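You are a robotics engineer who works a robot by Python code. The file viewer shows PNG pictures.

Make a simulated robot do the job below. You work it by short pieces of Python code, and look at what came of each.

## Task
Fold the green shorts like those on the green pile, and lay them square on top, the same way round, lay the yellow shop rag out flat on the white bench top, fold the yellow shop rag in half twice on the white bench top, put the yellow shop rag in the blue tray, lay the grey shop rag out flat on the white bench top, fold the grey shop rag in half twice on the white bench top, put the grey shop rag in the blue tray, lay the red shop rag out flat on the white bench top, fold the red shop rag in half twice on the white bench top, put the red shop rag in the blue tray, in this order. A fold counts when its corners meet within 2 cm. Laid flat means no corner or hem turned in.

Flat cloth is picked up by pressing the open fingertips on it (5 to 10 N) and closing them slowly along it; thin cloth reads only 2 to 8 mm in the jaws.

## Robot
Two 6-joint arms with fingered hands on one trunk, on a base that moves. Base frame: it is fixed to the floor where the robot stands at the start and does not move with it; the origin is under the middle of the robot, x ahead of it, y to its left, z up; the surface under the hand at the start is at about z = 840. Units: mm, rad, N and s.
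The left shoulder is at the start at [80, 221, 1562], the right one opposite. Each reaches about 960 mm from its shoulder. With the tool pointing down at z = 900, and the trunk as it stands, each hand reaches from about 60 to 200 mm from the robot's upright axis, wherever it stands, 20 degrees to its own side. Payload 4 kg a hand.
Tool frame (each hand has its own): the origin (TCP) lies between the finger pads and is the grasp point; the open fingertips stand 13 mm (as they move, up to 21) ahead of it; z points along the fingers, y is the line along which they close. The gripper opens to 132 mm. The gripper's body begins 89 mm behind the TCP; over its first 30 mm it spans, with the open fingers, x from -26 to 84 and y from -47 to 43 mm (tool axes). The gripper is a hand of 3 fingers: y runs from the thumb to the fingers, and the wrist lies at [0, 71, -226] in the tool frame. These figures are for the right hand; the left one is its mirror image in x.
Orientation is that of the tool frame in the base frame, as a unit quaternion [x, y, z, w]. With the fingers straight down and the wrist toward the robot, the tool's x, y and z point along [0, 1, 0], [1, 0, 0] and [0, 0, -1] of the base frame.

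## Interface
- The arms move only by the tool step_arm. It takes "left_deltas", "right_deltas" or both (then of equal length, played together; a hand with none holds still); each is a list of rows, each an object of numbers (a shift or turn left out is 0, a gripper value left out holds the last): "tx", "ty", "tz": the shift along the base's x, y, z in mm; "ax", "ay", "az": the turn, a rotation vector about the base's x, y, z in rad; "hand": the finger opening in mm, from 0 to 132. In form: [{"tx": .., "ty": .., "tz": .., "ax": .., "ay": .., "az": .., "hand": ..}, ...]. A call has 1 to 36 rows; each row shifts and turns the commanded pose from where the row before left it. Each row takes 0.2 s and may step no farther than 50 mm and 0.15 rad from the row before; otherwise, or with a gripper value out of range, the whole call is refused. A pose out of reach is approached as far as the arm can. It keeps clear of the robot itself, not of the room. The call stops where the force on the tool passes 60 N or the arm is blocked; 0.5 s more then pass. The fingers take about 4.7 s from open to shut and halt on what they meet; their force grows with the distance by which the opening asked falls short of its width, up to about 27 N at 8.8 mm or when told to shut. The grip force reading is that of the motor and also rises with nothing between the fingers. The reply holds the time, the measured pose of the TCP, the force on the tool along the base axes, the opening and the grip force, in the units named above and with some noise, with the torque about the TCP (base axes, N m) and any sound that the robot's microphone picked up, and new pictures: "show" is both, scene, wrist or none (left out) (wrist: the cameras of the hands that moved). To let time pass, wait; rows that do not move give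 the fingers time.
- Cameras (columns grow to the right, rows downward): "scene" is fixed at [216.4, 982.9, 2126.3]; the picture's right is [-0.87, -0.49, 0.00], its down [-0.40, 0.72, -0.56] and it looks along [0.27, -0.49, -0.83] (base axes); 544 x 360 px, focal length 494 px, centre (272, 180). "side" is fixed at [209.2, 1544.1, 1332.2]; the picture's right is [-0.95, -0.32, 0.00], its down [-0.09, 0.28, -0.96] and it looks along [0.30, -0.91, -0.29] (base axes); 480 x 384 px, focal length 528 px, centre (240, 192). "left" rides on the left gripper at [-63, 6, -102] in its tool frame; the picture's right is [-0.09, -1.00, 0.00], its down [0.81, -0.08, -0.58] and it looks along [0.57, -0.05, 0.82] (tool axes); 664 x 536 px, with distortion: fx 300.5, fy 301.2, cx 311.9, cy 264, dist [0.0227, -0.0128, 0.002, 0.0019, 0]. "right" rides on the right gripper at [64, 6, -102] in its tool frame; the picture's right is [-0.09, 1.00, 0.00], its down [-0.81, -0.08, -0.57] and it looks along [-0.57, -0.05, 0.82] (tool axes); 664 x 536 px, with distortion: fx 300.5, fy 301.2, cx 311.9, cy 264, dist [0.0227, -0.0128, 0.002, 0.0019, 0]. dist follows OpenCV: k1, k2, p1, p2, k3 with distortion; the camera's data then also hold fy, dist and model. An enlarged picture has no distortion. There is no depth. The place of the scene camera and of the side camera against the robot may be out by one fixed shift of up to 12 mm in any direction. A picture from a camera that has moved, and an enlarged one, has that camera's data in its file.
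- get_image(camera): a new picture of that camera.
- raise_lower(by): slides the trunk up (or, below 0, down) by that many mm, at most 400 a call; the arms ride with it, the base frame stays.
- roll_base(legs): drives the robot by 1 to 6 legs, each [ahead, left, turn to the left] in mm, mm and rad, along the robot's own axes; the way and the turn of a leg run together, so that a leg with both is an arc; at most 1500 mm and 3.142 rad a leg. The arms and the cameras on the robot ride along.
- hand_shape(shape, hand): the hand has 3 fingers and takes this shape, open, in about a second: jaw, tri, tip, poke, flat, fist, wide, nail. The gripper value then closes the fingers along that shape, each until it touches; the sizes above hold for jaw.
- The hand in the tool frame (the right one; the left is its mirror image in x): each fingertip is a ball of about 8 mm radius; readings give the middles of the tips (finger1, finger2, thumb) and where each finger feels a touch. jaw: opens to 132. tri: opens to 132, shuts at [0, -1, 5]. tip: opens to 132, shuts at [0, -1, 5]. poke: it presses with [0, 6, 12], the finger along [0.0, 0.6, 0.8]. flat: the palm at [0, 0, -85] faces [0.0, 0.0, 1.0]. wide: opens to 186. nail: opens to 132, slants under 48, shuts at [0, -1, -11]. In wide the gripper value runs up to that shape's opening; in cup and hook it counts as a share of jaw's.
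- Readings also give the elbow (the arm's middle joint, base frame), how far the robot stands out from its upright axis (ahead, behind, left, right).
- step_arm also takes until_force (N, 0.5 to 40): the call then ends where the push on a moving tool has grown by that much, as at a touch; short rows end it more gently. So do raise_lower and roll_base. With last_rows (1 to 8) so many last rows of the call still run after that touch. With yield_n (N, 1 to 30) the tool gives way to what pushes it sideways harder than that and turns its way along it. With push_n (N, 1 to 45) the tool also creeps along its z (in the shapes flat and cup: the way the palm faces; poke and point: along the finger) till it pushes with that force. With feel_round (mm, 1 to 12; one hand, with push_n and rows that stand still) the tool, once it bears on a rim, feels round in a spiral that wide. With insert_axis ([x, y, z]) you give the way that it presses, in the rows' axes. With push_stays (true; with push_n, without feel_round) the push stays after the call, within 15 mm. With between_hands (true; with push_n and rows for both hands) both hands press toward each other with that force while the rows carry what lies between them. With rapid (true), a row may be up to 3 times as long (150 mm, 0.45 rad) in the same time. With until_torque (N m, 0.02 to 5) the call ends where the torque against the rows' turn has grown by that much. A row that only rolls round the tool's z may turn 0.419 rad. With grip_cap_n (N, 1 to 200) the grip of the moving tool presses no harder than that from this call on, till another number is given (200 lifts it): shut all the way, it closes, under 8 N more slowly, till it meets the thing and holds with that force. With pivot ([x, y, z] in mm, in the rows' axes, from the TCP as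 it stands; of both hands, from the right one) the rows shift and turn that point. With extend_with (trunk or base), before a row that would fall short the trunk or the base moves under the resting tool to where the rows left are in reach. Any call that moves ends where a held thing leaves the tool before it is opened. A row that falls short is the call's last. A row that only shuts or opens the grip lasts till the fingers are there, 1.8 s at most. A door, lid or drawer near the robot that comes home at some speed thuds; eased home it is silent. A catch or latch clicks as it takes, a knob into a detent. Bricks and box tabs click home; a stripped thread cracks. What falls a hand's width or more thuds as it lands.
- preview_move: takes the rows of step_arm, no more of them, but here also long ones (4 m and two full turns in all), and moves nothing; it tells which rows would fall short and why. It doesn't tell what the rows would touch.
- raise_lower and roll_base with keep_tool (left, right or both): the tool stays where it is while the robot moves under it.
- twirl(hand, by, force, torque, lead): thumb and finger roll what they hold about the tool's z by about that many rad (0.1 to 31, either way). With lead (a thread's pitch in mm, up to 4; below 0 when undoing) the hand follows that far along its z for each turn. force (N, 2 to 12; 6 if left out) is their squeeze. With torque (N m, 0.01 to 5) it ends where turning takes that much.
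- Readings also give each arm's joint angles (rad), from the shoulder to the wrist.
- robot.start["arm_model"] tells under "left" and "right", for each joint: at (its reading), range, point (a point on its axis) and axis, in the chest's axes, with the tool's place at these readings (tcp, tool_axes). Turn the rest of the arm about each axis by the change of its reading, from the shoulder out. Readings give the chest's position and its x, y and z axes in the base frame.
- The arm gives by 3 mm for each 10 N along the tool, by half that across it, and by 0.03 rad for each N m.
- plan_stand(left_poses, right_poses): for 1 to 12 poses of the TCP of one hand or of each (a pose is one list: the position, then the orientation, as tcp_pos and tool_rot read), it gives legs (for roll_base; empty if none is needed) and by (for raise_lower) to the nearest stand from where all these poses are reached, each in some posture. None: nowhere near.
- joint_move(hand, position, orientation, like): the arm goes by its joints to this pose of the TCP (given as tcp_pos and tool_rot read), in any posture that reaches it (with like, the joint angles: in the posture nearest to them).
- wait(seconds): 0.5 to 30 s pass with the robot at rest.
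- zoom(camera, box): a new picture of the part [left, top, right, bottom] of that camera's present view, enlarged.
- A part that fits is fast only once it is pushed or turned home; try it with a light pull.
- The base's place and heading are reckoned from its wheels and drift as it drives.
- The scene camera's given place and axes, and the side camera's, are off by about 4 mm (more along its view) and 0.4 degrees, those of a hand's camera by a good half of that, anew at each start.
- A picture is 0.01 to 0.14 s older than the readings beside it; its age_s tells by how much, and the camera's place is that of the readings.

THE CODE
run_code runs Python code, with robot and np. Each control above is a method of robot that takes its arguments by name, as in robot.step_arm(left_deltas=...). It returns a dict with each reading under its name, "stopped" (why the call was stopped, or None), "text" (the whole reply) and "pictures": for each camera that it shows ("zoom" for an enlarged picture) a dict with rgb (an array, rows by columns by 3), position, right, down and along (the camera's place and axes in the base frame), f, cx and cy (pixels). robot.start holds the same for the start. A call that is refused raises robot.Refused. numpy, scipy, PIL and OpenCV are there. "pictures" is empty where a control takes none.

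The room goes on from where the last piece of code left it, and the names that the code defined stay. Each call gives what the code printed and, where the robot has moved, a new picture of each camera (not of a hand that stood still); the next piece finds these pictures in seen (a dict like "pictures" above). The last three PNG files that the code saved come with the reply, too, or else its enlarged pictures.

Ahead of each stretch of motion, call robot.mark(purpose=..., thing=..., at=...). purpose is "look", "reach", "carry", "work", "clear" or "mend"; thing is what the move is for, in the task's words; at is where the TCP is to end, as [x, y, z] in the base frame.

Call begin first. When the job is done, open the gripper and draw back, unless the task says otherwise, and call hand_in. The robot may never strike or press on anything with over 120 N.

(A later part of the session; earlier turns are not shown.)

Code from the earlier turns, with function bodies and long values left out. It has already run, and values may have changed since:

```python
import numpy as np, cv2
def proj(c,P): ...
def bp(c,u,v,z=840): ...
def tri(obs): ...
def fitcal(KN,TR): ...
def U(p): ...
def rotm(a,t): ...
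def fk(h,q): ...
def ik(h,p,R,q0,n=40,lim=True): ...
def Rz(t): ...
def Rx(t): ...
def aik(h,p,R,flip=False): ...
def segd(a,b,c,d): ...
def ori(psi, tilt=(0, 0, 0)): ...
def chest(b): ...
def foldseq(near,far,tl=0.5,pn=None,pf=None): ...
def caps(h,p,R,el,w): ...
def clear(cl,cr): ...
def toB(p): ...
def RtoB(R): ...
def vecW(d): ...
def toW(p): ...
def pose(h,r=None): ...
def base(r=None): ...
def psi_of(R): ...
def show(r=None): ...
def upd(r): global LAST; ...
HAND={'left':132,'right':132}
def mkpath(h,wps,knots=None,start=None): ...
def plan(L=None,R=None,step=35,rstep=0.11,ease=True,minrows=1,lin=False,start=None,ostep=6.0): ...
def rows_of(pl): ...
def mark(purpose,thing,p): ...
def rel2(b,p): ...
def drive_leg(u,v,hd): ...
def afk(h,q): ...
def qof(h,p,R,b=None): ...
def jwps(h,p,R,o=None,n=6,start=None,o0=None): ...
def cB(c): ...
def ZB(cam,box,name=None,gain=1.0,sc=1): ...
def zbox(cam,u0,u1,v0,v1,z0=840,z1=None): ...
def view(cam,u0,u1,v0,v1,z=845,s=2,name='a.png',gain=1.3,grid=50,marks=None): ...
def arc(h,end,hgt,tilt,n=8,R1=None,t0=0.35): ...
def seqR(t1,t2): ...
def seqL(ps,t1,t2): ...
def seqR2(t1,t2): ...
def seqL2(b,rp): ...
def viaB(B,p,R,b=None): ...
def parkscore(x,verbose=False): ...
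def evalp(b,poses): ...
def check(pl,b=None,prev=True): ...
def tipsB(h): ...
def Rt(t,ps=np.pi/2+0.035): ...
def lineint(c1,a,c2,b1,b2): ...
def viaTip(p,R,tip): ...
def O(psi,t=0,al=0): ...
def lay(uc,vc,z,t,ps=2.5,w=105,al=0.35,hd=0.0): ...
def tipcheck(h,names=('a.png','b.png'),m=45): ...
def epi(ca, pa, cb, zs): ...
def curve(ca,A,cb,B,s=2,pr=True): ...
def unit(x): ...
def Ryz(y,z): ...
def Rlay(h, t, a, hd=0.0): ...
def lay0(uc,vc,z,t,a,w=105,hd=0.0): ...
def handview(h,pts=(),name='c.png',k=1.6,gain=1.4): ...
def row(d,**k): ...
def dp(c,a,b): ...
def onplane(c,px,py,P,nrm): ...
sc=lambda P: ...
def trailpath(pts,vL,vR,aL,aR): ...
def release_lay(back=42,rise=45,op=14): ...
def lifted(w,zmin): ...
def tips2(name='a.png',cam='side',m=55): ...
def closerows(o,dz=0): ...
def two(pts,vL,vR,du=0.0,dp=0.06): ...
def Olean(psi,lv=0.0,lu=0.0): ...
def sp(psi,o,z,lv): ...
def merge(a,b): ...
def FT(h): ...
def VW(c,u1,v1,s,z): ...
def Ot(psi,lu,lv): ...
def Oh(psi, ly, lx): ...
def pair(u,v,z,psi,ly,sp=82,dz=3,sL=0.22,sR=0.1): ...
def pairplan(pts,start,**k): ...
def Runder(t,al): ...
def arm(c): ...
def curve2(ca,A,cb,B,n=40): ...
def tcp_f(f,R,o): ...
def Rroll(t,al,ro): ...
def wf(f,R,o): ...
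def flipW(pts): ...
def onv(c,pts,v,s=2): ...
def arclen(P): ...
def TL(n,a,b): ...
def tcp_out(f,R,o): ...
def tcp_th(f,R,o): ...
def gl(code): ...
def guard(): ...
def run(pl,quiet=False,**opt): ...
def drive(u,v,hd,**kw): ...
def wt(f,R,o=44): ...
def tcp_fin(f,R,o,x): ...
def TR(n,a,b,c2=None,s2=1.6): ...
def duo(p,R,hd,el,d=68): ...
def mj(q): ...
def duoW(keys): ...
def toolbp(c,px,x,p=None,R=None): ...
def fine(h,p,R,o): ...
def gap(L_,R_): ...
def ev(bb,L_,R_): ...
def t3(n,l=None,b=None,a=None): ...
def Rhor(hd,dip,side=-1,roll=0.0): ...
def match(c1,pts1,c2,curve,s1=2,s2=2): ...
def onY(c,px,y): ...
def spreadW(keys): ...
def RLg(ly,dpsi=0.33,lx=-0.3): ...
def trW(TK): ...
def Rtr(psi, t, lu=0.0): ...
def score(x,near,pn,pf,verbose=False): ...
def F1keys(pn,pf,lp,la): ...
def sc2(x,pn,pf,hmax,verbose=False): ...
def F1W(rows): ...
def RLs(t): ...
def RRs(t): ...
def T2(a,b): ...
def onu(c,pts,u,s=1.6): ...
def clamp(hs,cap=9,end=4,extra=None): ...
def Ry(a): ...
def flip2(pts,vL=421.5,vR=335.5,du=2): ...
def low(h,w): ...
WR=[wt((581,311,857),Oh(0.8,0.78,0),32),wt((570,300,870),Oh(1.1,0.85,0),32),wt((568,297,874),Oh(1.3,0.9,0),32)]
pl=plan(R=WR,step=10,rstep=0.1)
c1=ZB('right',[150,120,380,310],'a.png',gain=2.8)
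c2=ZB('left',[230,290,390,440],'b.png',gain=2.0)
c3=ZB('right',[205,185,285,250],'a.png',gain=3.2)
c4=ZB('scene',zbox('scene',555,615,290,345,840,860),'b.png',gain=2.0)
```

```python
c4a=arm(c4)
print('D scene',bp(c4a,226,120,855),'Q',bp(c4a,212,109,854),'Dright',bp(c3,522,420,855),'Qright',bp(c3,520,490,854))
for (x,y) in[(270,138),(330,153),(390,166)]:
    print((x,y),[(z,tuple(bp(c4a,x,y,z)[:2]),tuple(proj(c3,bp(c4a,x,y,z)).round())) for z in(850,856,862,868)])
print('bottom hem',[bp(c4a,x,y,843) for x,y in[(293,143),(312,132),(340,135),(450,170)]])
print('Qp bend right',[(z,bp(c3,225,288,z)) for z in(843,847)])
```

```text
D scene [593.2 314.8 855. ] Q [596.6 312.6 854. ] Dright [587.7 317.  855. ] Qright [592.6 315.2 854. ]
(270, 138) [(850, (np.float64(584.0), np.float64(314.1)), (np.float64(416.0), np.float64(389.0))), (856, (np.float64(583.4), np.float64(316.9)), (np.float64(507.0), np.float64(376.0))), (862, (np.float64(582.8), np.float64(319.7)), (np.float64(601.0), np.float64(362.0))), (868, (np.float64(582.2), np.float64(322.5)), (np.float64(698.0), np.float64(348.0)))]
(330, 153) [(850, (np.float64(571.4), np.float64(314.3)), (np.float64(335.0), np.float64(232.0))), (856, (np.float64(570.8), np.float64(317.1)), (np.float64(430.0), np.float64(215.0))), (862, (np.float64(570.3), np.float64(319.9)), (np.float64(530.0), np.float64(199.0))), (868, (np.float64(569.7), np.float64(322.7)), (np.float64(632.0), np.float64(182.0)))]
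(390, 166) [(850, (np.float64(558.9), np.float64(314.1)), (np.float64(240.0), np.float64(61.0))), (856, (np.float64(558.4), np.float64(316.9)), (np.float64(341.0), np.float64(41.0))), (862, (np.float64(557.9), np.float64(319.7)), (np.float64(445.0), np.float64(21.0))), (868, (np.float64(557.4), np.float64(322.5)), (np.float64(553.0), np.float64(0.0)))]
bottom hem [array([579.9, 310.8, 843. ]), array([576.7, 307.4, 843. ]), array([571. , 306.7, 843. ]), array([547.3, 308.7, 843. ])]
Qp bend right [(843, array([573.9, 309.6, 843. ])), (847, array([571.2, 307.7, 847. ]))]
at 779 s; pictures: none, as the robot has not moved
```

```python
RE=Oh(0.95,0.82,0)
WR=[wt((558,298,858),Oh(1.05,0.84,0),32),wt((561,305,851.5),RE,32),wt((565,315,851.3),RE,32),wt((566,317,860),RE,32),wt((566,318,870),RE,32)]
pl=plan(R=WR,step=6,rstep=0.1)
if check(pl): run(pl,quiet=True)
c1=ZB('right',[150,120,380,310],'a.png',gain=2.8)
c3=ZB('right',[180,180,300,280],'b.png',gain=3.2)
c2=ZB('left',[230,290,390,440],'c.png',gain=2.0)
```

```text
rows 12 margin(row,joint) {'right': (0.5, 12, 4)} clear (52, 10)
every row is in reach
DID NOT ARRIVE
t 779.3 stopped stopped in row 2 (left hand): the held thing left the tool; the commanded pose is now the measured one base [ -43.94  379.03    0.   1475.5 ]
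left [551.9 425.4 859.2] psi -2.84 z [ 0.05 -0.14 -0.99] F [ 0.2 -0.1 -0.5] open 8.3 grip 0.0 q [-0.36  0.24  1.33 -0.38 -0.95 -2.3 ]
right [568.  308.6 892. ] psi 1.24 z [ 0.25  0.73 -0.63] F [-1.3 -2.   0.6] open 30.1 grip 0.1 q [-0.05  0.31  1.26  0.18 -1.49 -1.2 ]
  | right joints allow a turn about the tool's z of: [4.538, -1.571]
  | stops so far: 2, the hardest at 65 N
  | stopped in row 2 (left hand): the held thing left the tool; the commanded pose is now the measured one
at 779 s; pictures: scene, right, side, a.png, b.png, c.png
```

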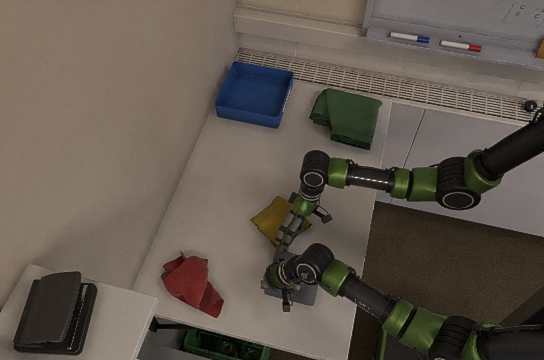

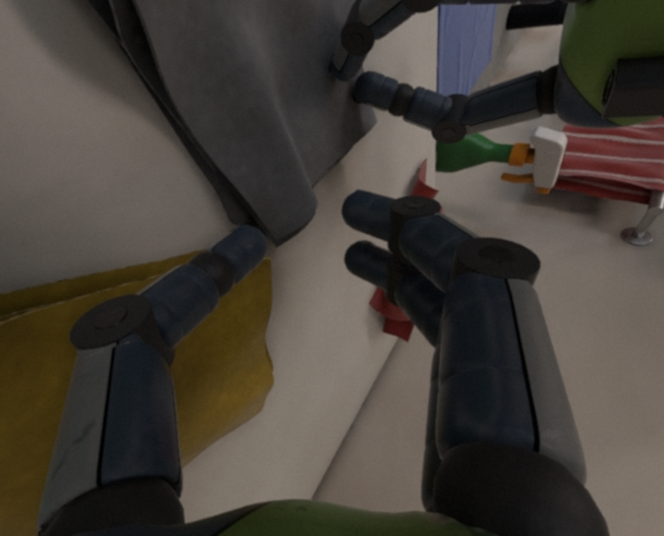

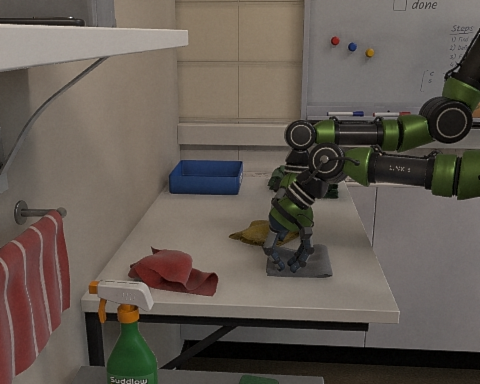

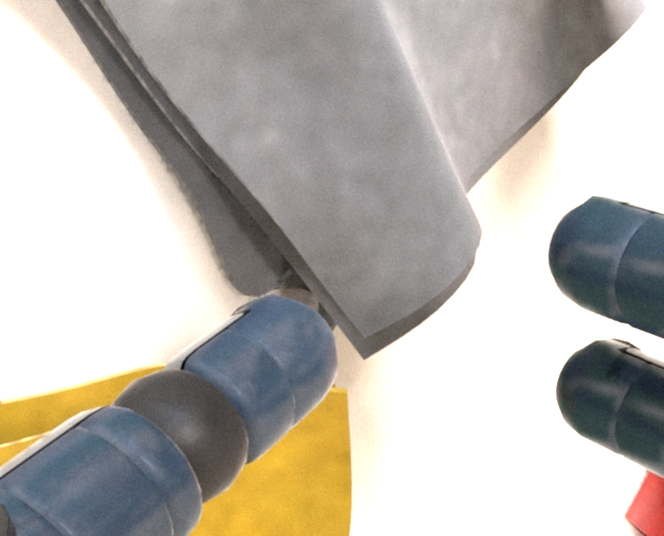

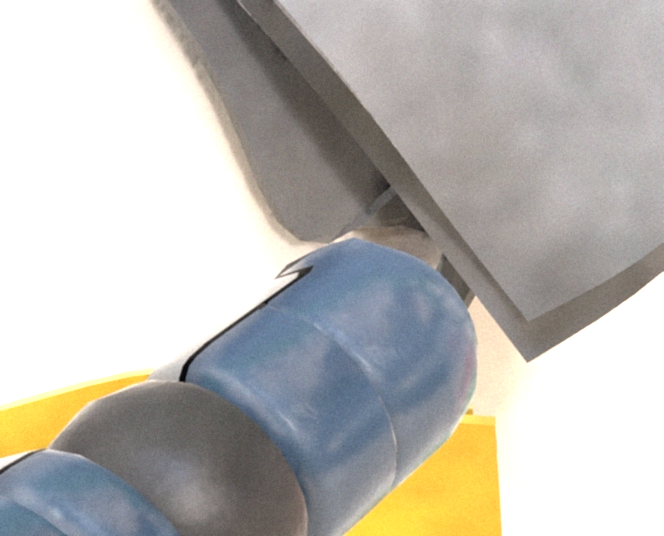

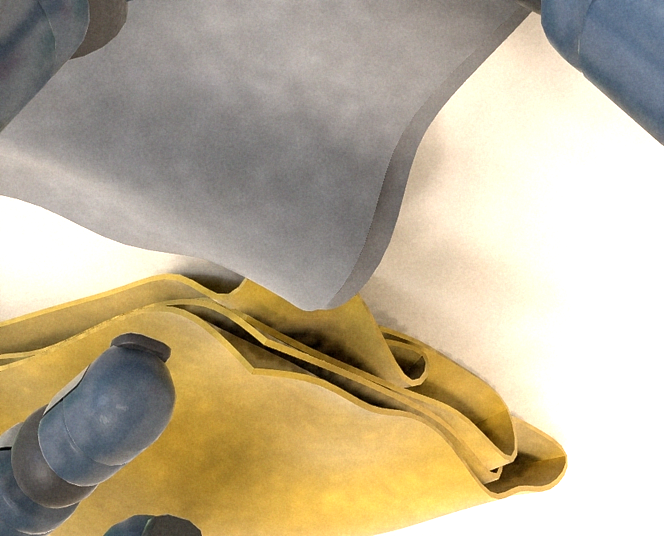

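```python
pL,RL_=pose('left');HAND['left']=10
WL=[(pL+[0,0,-1.8],RL_,10)]*5
pl=plan(L=WL,R=WR,step=6,rstep=0.1)
if check(pl): run(pl)
c1=ZB('right',[150,120,380,310],'a.png',gain=2.8)
c3=ZB('right',[180,180,300,280],'b.png',gain=3.2)
c2=ZB('left',[230,290,390,440],'c.png',gain=2.0)
```

```text
rows 11 margin(row,joint) {'left': (0.7, 11, 5), 'right': (0.5, 11, 4)} clear (52, 9)
every row is in reach
t 782.0 stopped None base [ -44.01  379.15    0.   1475.5 ]
left [552.2 425.8 858.8] psi -2.84 z [ 0.05 -0.14 -0.99] F [ 0.2 -0.1  1.6] open 9.9 grip 0.0 q [-0.36  0.24  1.33 -0.38 -0.95 -2.3 ]
right [574.2 330.  890.7] psi 0.96 z [ 0.42  0.6  -0.68] F [-2.1 -1.3  0. ] open 30.1 grip 0.0 q [-0.16  0.26  1.34  0.09 -1.52 -0.79]
  | left joints allow a turn about the tool's z of: [0.349, -5.585]
  | right joints allow a turn about the tool's z of: [4.014, -1.745]
  | stops so far: 2, the hardest at 65 N
at 782 s; pictures: scene, right, side, a.png, b.png, c.png
```

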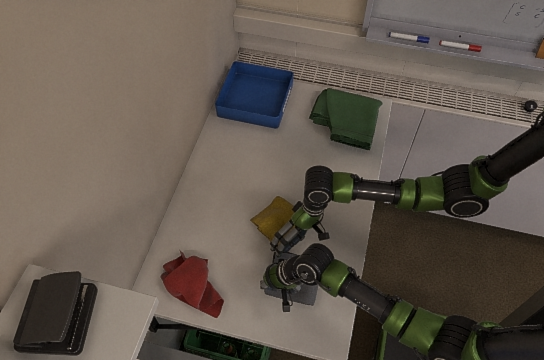

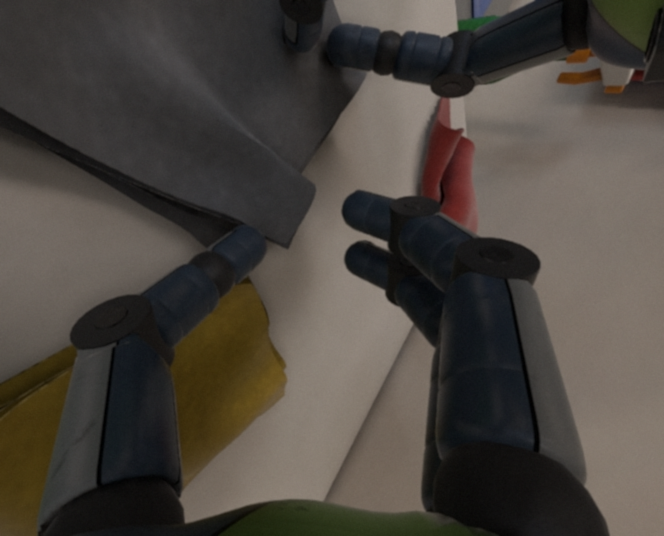

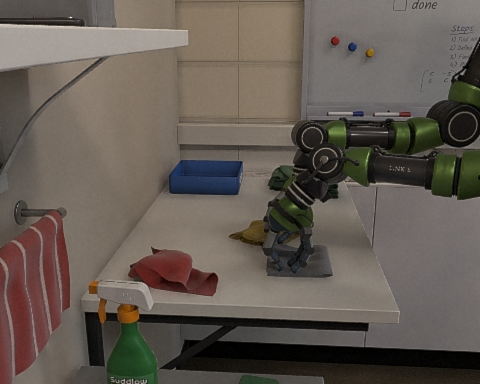

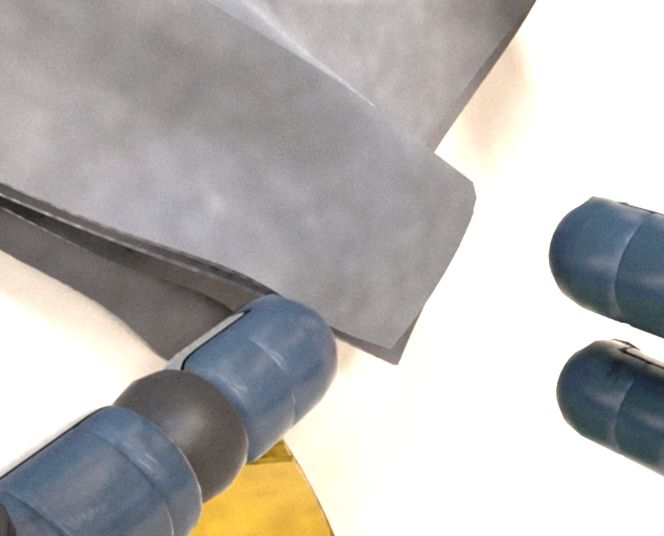

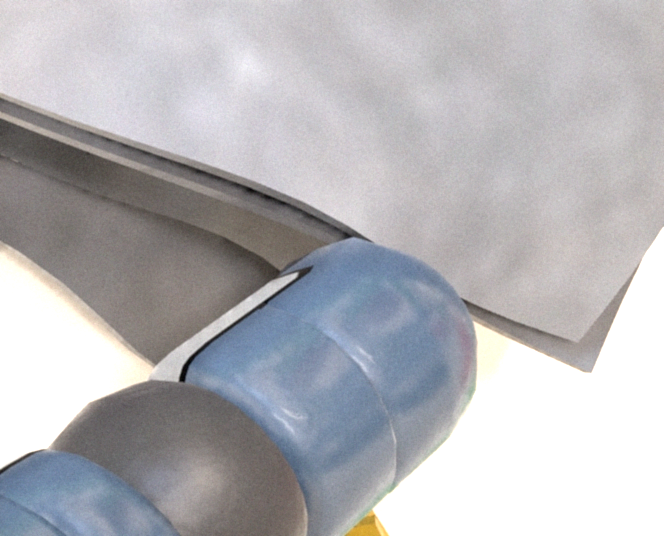

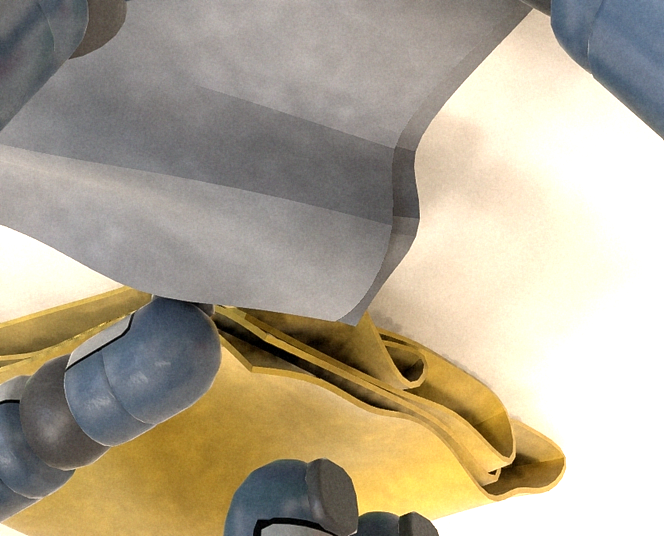

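```python
print(tipsB('right')[2].round(1))
print('D',tri([(c1,390,348),(c2,339,320)]),'Q',tri([(c1,398,364),(c2,355,326)]))
for nm,(x,y) in dict(D=(290,203),Q=(290,222),P1=(240,245),P2=(283,274),P3=(120,195),B=(150,362),B0=(0,245)).items():
    print(nm,[tuple(onv(c3,[(x,y)],v,1)[0].round(0)) for v in(308,316,322,328)])
c4=ZB('scene',zbox('scene',545,615,290,345,840,870),'b.png',gain=2.0)
```

```text
[566.5 317.8 869.9]
D (array([591.2, 330.1, 862.6]), [0.6, 0.6]) Q (array([594.9, 328.8, 862.6]), [0.4, 0.4])
D [(np.float64(477.0), np.float64(308.0), np.float64(971.0)), (np.float64(516.0), np.float64(316.0), np.float64(917.0)), (np.float64(546.0), np.float64(322.0), np.float64(877.0)), (np.float64(575.0), np.float64(328.0), np.float64(836.0))]
Q [(np.float64(477.0), np.float64(308.0), np.float64(972.0)), (np.float64(520.0), np.float64(316.0), np.float64(913.0)), (np.float64(552.0), np.float64(322.0), np.float64(870.0)), (np.float64(584.0), np.float64(328.0), np.float64(826.0))]
P1 [(np.float64(475.0), np.float64(308.0), np.float64(974.0)), (np.float64(531.0), np.float64(316.0), np.float64(895.0)), (np.float64(573.0), np.float64(322.0), np.float64(837.0)), (np.float64(614.0), np.float64(328.0), np.float64(778.0))]
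P2 [(np.float64(475.0), np.float64(308.0), np.float64(974.0)), (np.float64(534.0), np.float64(316.0), np.float64(896.0)), (np.float64(578.0), np.float64(322.0), np.float64(837.0)), (np.float64(622.0), np.float64(328.0), np.float64(779.0))]
P3 [(np.float64(475.0), np.float64(308.0), np.float64(976.0)), (np.float64(534.0), np.float64(316.0), np.float64(880.0)), (np.float64(577.0), np.float64(322.0), np.float64(808.0)), (np.float64(621.0), np.float64(328.0), np.float64(735.0))]
B [(np.float64(682.0), np.float64(308.0), np.float64(678.0)), (np.float64(-990.0), np.float64(316.0), np.float64(3077.0)), (np.float64(-2244.0), np.float64(322.0), np.float64(4877.0)), (np.float64(-3498.0), np.float64(328.0), np.float64(6676.0))]
B0 [(np.float64(441.0), np.float64(308.0), np.float64(1038.0)), (np.float64(782.0), np.float64(316.0), np.float64(426.0)), (np.float64(1037.0), np.float64(322.0), np.float64(-34.0)), (np.float64(1292.0), np.float64(328.0), np.float64(-493.0))]
at 782 s; pictures: b.png
```

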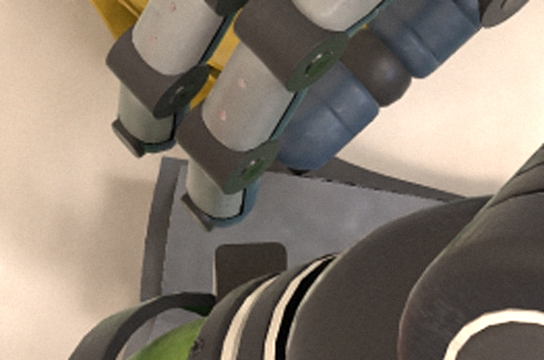

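```python
RE=Oh(0.95,0.84,0)
WR=[wt((564,309,868),RE,32),wt((566,304,858),RE,32),wt((569,307,851),RE,32),wt((574,317,850.6),RE,32),wt((575,320,853),RE,32),wt((575,321,866),RE,32)]
pl=plan(R=WR,step=5,rstep=0.1)
if check(pl): run(pl)
c1=ZB('right',[150,120,380,310],'a.png',gain=2.8)
c3=ZB('right',[180,180,300,280],'b.png',gain=3.2)
c2=ZB('left',[230,290,390,440],'c.png',gain=2.0)
```

```text
rows 14 margin(row,joint) {'right': (0.5, 0, 4)} clear (50, 11)
every row is in reach
t 785.3 stopped None base [ -44.2  379.2    0.  1475.5]
left [552.4 425.5 859.1] psi -2.84 z [ 0.05 -0.14 -0.99] F [0.1 0.7 3.2] open 7.6 grip 0.0 q [-0.36  0.24  1.33 -0.38 -0.95 -2.3 ]
right [582.9 331.9 887.5] psi 0.94 z [ 0.43  0.61 -0.67] F [-2.1 -1.3  0.4] open 30.1 grip 0.1 q [-0.15  0.28  1.3   0.1  -1.48 -0.8 ]
  | right joints allow a turn about the tool's z of: [4.014, -1.745]
  | stops so far: 2, the hardest at 65 N
at 785 s; pictures: scene, right, side, a.png, b.png, c.png
```

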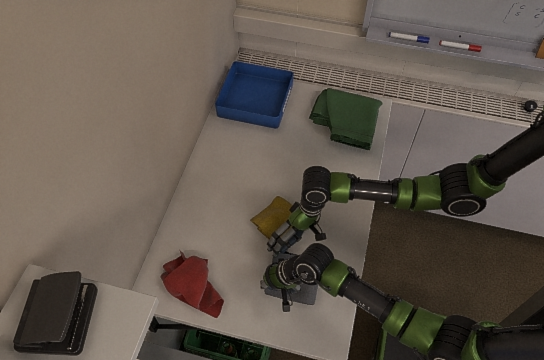

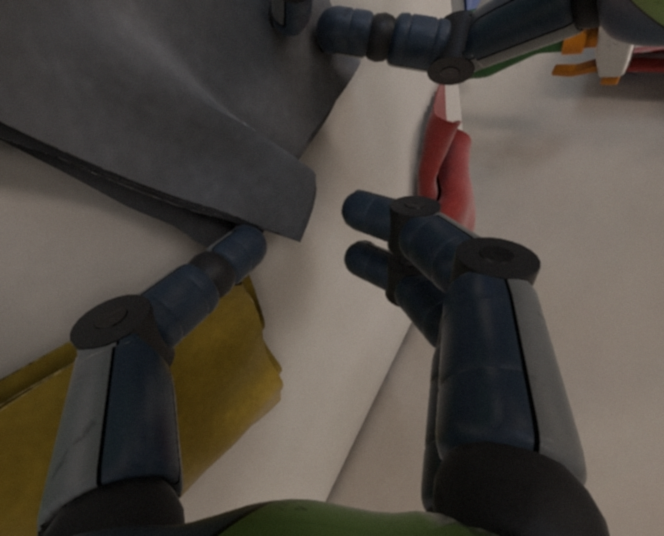

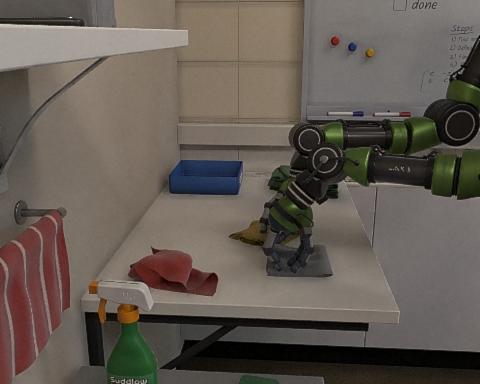

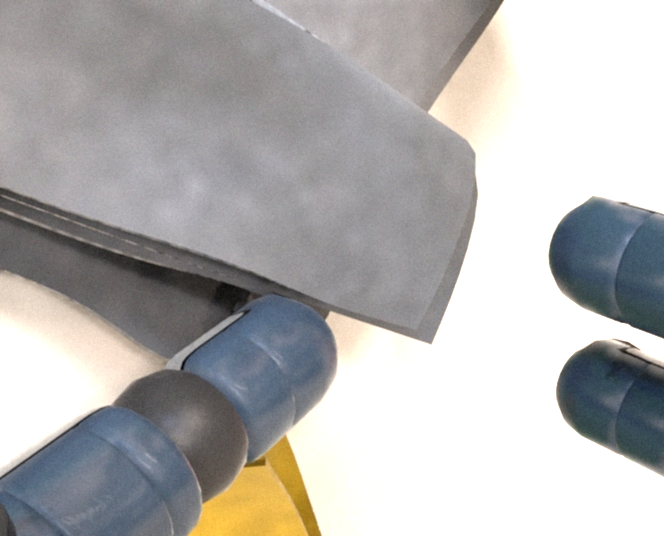

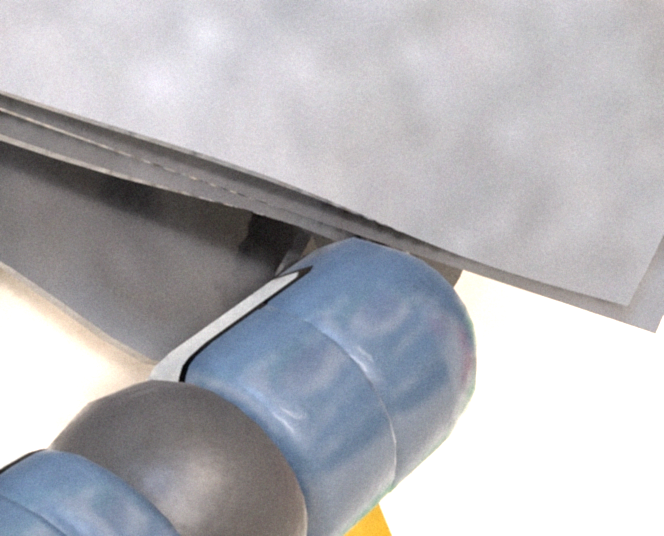

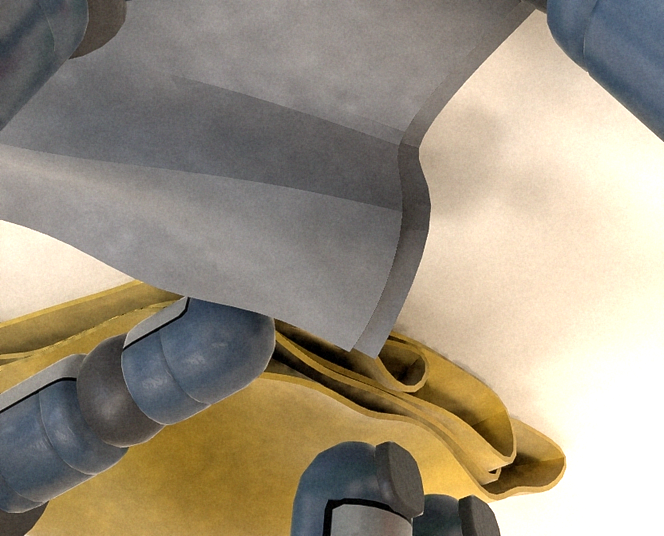

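```python
WR=[wt((576,324,868),Oh(0.95,1.05,0),32),wt((578,333,865),Oh(0.95,1.05,0),32),wt((579,345,861),Oh(0.95,0.92,0),32)]
print([low('right',w) for w in WR],gap((*pose('left'),10),WR[-1]))
pl=plan(R=WR,step=5,rstep=0.08)
if check(pl): run(pl)
c1=ZB('right',[130,140,380,350],'a.png',gain=2.8)
c2=ZB('left',[230,290,390,440],'b.png',gain=2.0)
c4=ZB('scene',zbox('scene',545,625,290,365,840,880),'c.png',gain=2.0)
```

```text
[(852.7, 48), (849.7, 48), (850.0, 42)] (np.float64(43.4), 54, 12)
rows 10 margin(row,joint) {'right': (0.54, 0, 4)} clear (30, 10)
every row is in reach
t 787.6 stopped None base [ -44.06  379.37    0.   1475.5 ]
left [552.4 425.5 858.8] psi -2.84 z [ 0.05 -0.14 -0.99] F [-0.7 -0.7  2.5] open 9.9 grip 0.1 q [-0.36  0.24  1.33 -0.38 -0.95 -2.3 ]
right [586.2 354.9 883.6] psi 0.95 z [ 0.47  0.64 -0.61] F [-2.1 -2.   0.8] open 30.1 grip 0.1 q [-0.18  0.27  1.27  0.15 -1.38 -0.78]
  | right joints allow a turn about the tool's z of: [4.014, -1.745]
  | stops so far: 2, the hardest at 65 N
at 788 s; pictures: scene, right, side, a.png, b.png, c.png
```

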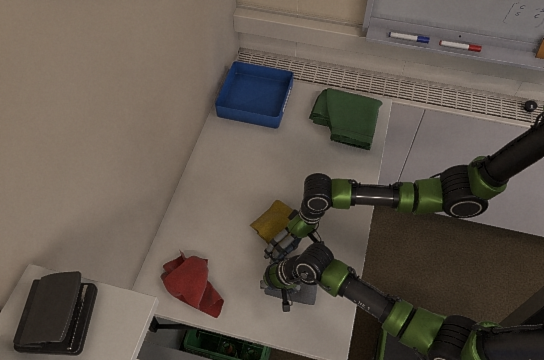

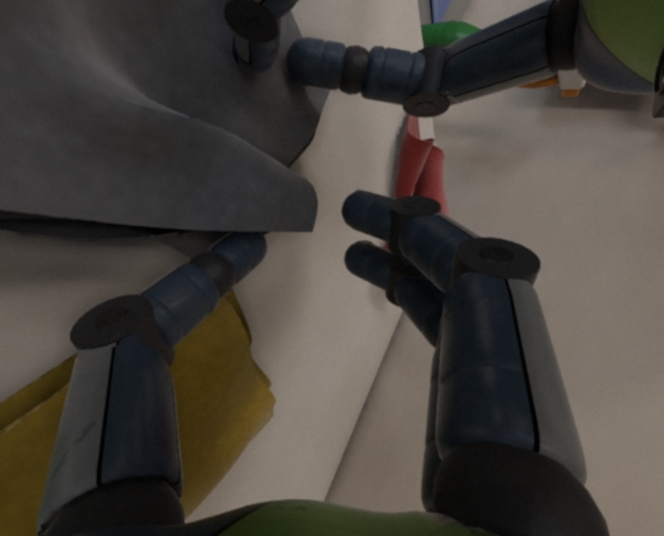

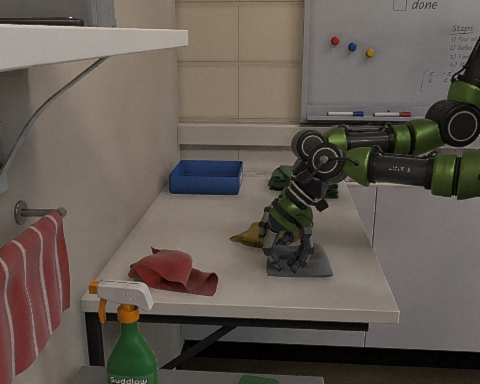

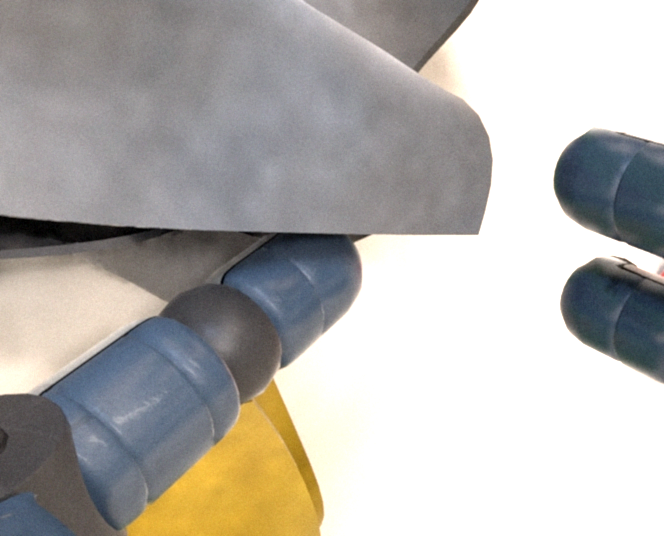

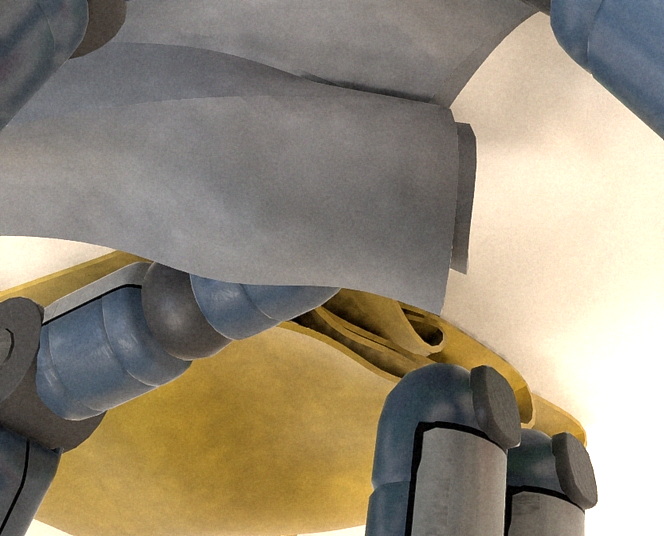

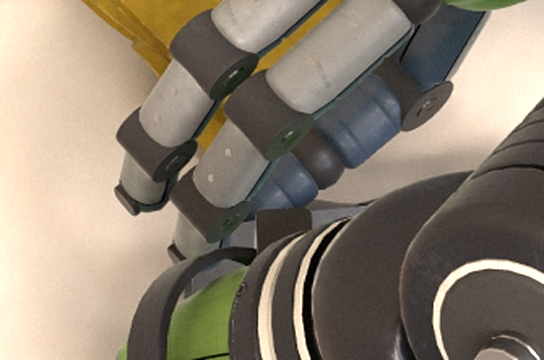

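```python
WR=[wt((577,335,858),Oh(0.95,0.86,0),32),wt((573,320,856),Oh(0.95,0.82,0),32),wt((567,305,860),Oh(1.05,0.8,0),32),wt((562,293,880),Oh(1.3,0.7,0),28)]
pl=plan(R=WR,step=7,rstep=0.08)
if check(pl): run(pl)
c1=ZB('right',[130,90,400,330],'a.png',gain=2.6)
c2=ZB('left',[200,270,400,440],'b.png',gain=2.0)
c4=ZB('scene',zbox('scene',520,700,200,380,840,880),'c.png',gain=2.0)
```

```text
rows 12 margin(row,joint) {'right': (0.4, 12, 4)} clear (30, 0)
every row is in reach
t 790.5 stopped None base [ -43.89  379.22    0.   1475.5 ]
left [552.5 425.5 858.7] psi -2.84 z [ 0.05 -0.14 -0.99] F [0.2 0.8 3. ] open 9.4 grip 0.1 q [-0.36  0.24  1.33 -0.38 -0.95 -2.3 ]
right [566.3 307.3 897.9] psi 1.3 z [ 0.17  0.62 -0.76] F [-1.7 -1.4 -0.3] open 27.8 grip 0.0 q [-0.12  0.36  1.26  0.   -1.62 -1.18]
  | right joints allow a turn about the tool's z of: [4.363, -1.571]
  | stops so far: 2, the hardest at 65 N
at 791 s; pictures: scene, right, side, a.png, b.png, c.png
```

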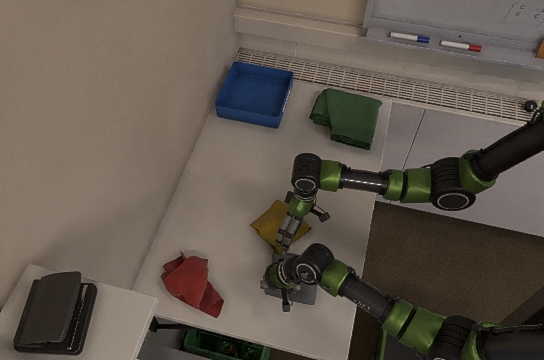

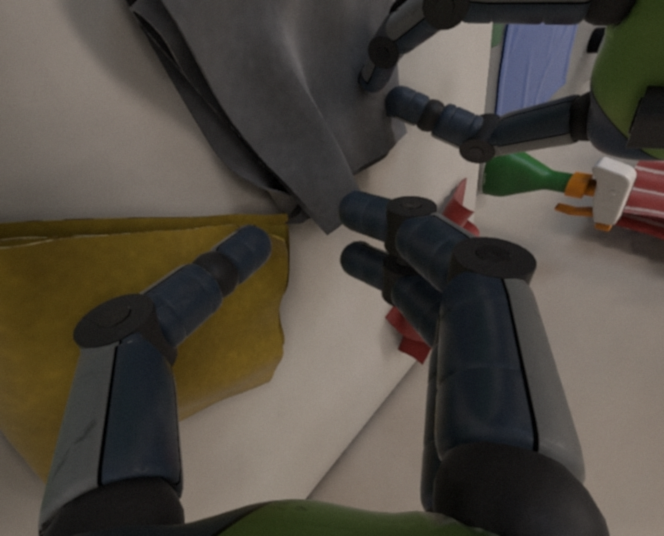

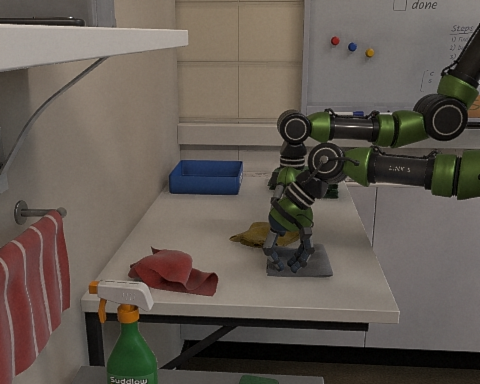

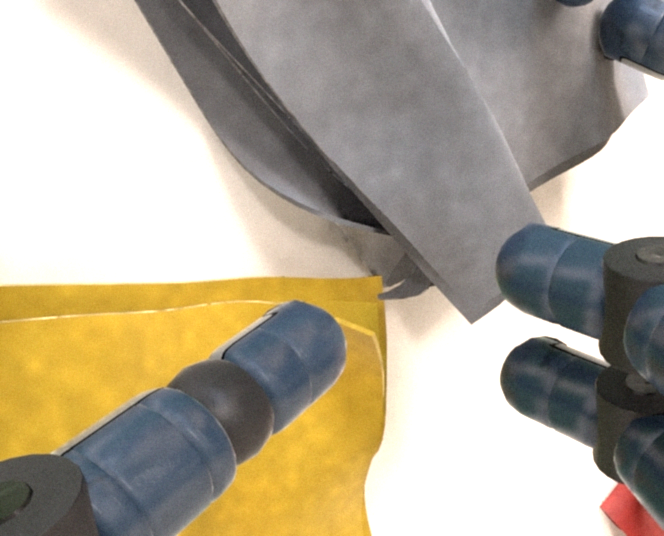

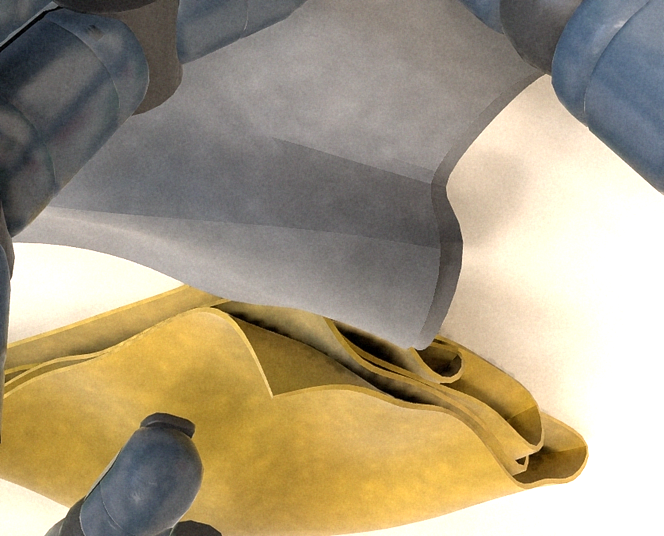

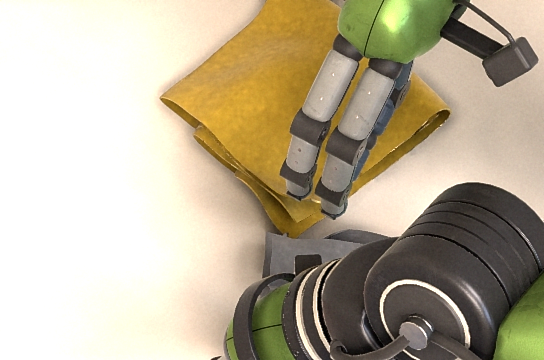

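```python
c3=ZB('right',[255,170,335,240],'a.png',gain=3.4)
print('D',tri([(c1,472,323),(c2,419,350)]))
for nm,(x,y) in dict(link=(380,297),Pn=(430,285),b1=(215,135),b2=(300,207),b3=(385,233)).items(): print(nm,[bp(c1,x,y,z) for z in(842,848,854)])
```

```text
D (array([598.8, 336.7, 865.3]), [0.3, 0.3])
link [array([591.2, 326.6, 842. ]), array([586.8, 323.9, 848. ]), array([582.3, 321.2, 854. ])]
Pn [array([598.7, 342.2, 842. ]), array([594. , 338.8, 848. ]), array([589.2, 335.4, 854. ])]
b1 [array([534.6, 308.3, 842. ]), array([532.6, 306.4, 848. ]), array([530.6, 304.5, 854. ])]
b2 [array([557.5, 317.7, 842. ]), array([554.5, 315.4, 848. ]), array([551.5, 313.1, 854. ])]
b3 [array([576.4, 335.3, 842. ]), array([572.7, 332.3, 848. ]), array([568.9, 329.2, 854. ])]
at 791 s; pictures: a.png
```

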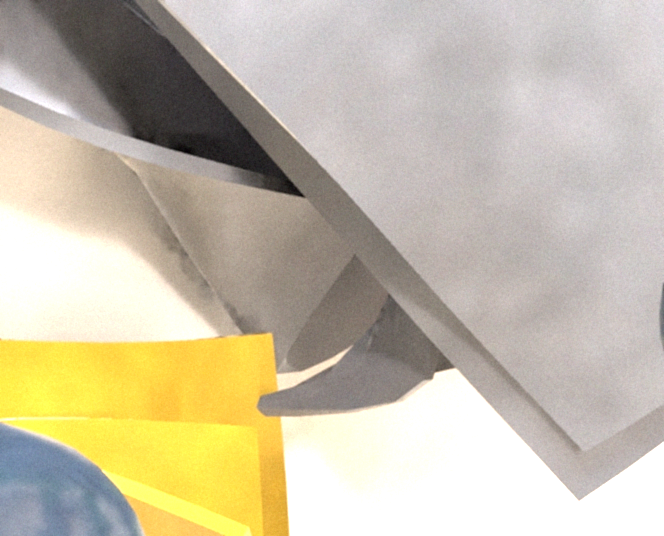

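```python
RLp=Oh(-np.pi+0.45,0.0,-0.1)
WL=[((550,425,872),RLp,12),((525,410,878),RLp,18),((500,392,872),RLp,22),((498,390,857.5),RLp,22)]
RE=Oh(0.85,0.62,0)
WR=[wt((556,297,878),Oh(1.2,0.66,0),28),wt((546,304,872),Oh(1.0,0.64,0),28),wt((541,311,864),RE,28),wt((541,313,852),RE,28)]
print([gap(a,b_)[0] for a,b_ in zip(WL,WR)],gap(WL[-1],wt((570,320,851),RE,28)))
pl=plan(L=WL,R=WR,step=12,rstep=0.1)
if check(pl): run(pl)
c1=ZB('right',[130,120,400,360],'a.png',gain=2.6)
c2=handview('left',name='b.png',gain=1.7)
c4=ZB('scene',zbox('scene',500,660,250,400,840,880),'c.png',gain=2.0)
```

```text
[np.float64(55.3), np.float64(49.6), np.float64(22.6), np.float64(17.6)] (np.float64(6.3), 54, 62)
rows 10 margin(row,joint) {'left': (0.7, 0, 5), 'right': (0.33, 7, 4)} clear (12, 10)
every row is in reach
t 793.1 stopped None base [ -44.93  379.18    0.   1475.6 ]
left [497.7 389.3 858.6] psi -2.7 z [ 0.04 -0.09 -0.99] F [-1.4 -0.1  5.1] open 20.2 grip 0.0 q [-0.52  0.18  1.41 -0.56 -1.14 -2.03]
right [551.2 325.6 868.5] psi 0.85 z [ 0.38  0.44 -0.81] F [-1.9 -1.5  1. ] open 28.1 grip 0.1 q [-0.23  0.28  1.31 -0.04 -1.66 -0.62]
  | left joints allow a turn about the tool's z of: [0.698, -0.698]
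  | right joints allow a turn about the tool's z of: [3.665, -2.094]
  | stops so far: 2, the hardest at 65 N
at 793 s; pictures: scene, right, left, side, a.png, b.png, c.png
```

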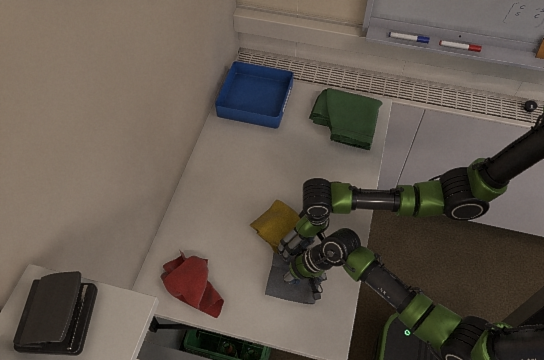

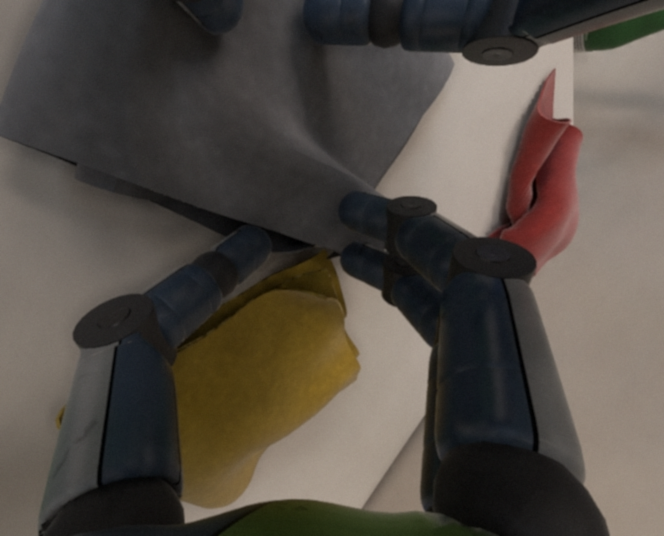

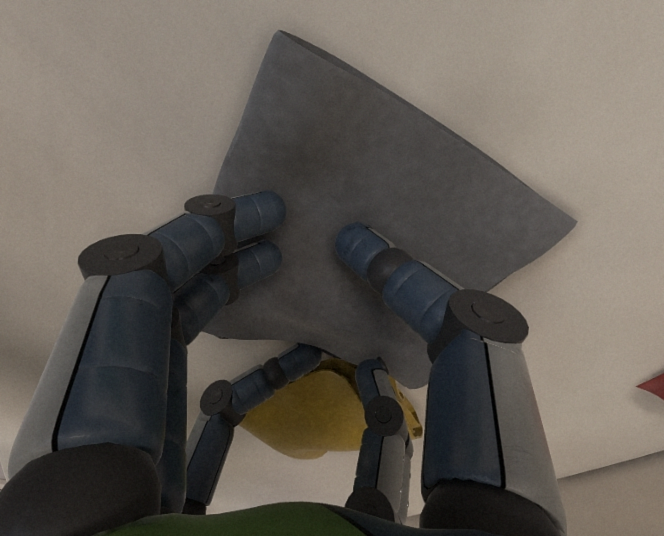

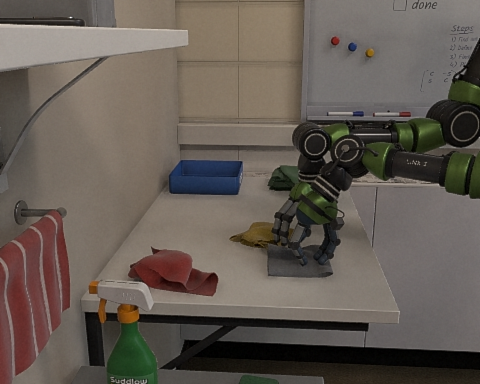

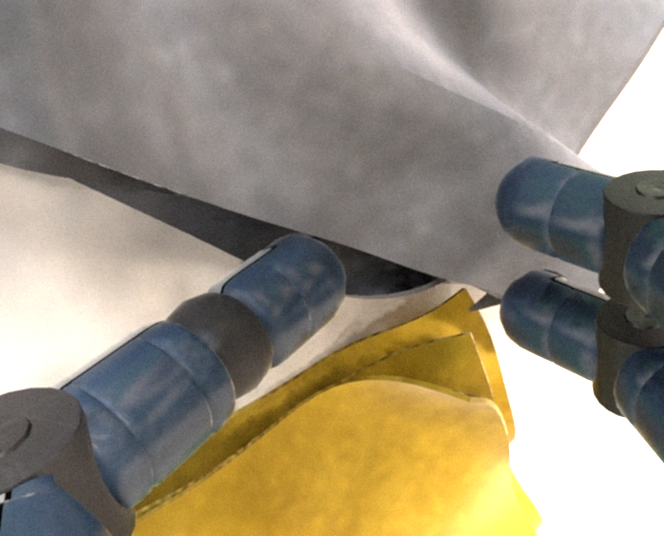

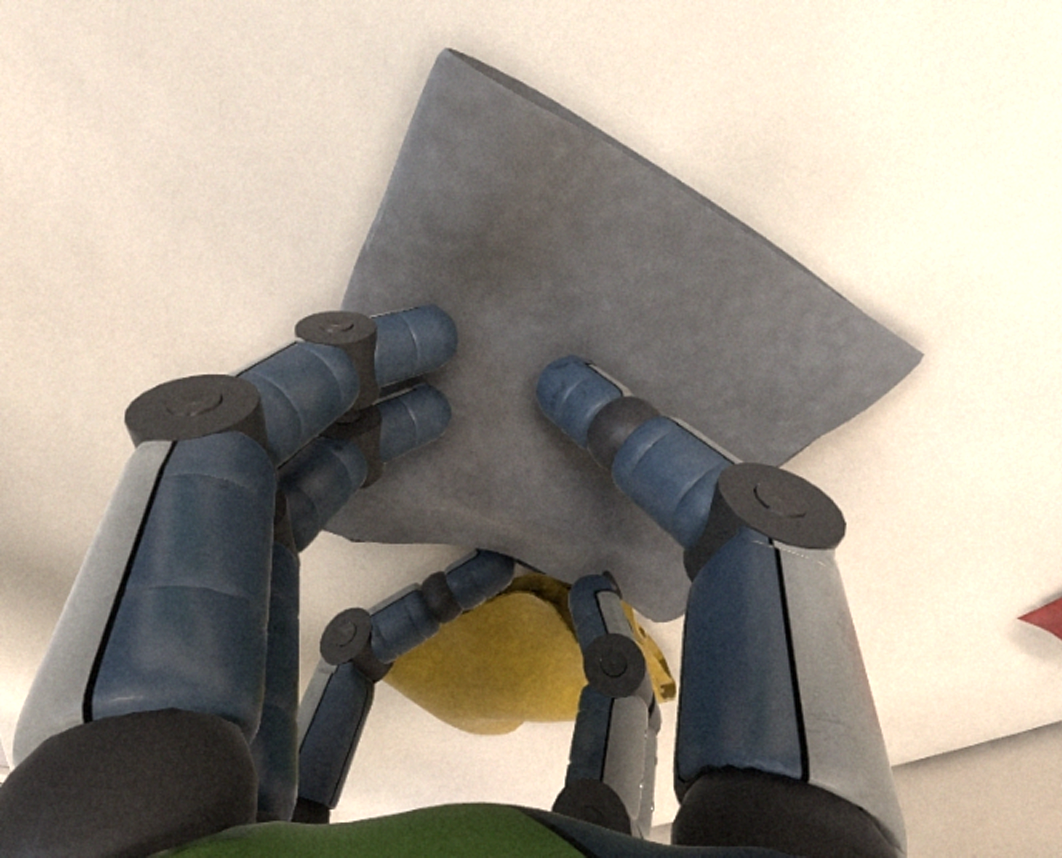

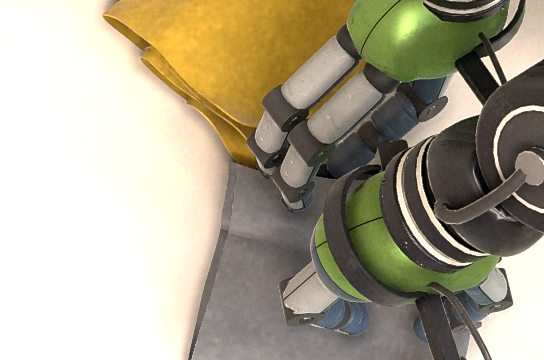

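```python
Lp=(*pose('left'),20)
RE=Oh(0.95,0.8,0)
WR=[wt((550,319,851.6),RE,28),wt((562,324,851.3),RE,28),wt((572,323,851),RE,28),wt((580,316,851),RE,28)]
print([gap(Lp,w)[0] for w in WR])
pl=plan(R=WR,step=5,rstep=0.06)
if check(pl): run(pl)
c1=ZB('right',[130,120,400,360],'a.png',gain=2.6)
c3=ZB('right',[180,180,320,300],'b.png',gain=3.2)
c4=ZB('scene',zbox('scene',520,640,270,380,840,880),'c.png',gain=2.0)
```

```text
[np.float64(34.7), np.float64(28.5), np.float64(29.1), np.float64(35.1)]
rows 13 margin(row,joint) {'right': (0.36, 0, 4)} clear (13, 0)
every row is in reach
t 796.1 stopped None base [ -44.59  379.3     0.   1475.5 ]
left [498.5 389.6 859.3] psi -2.7 z [ 0.04 -0.09 -0.99] F [-1.3  1.1  6.3] open 20.0 grip 0.0 q [-0.51  0.18  1.41 -0.55 -1.14 -2.03]
right [587.8 326.6 871. ] psi 0.95 z [ 0.42  0.58 -0.7 ] F [-2.3 -1.3  0.4] open 28.1 grip 0.1 q [-0.16  0.32  1.22  0.07 -1.46 -0.79]
  | right joints allow a turn about the tool's z of: [4.014, -1.745]
  | stops so far: 2, the hardest at 65 N
at 796 s; pictures: scene, right, side, a.png, b.png, c.png
```

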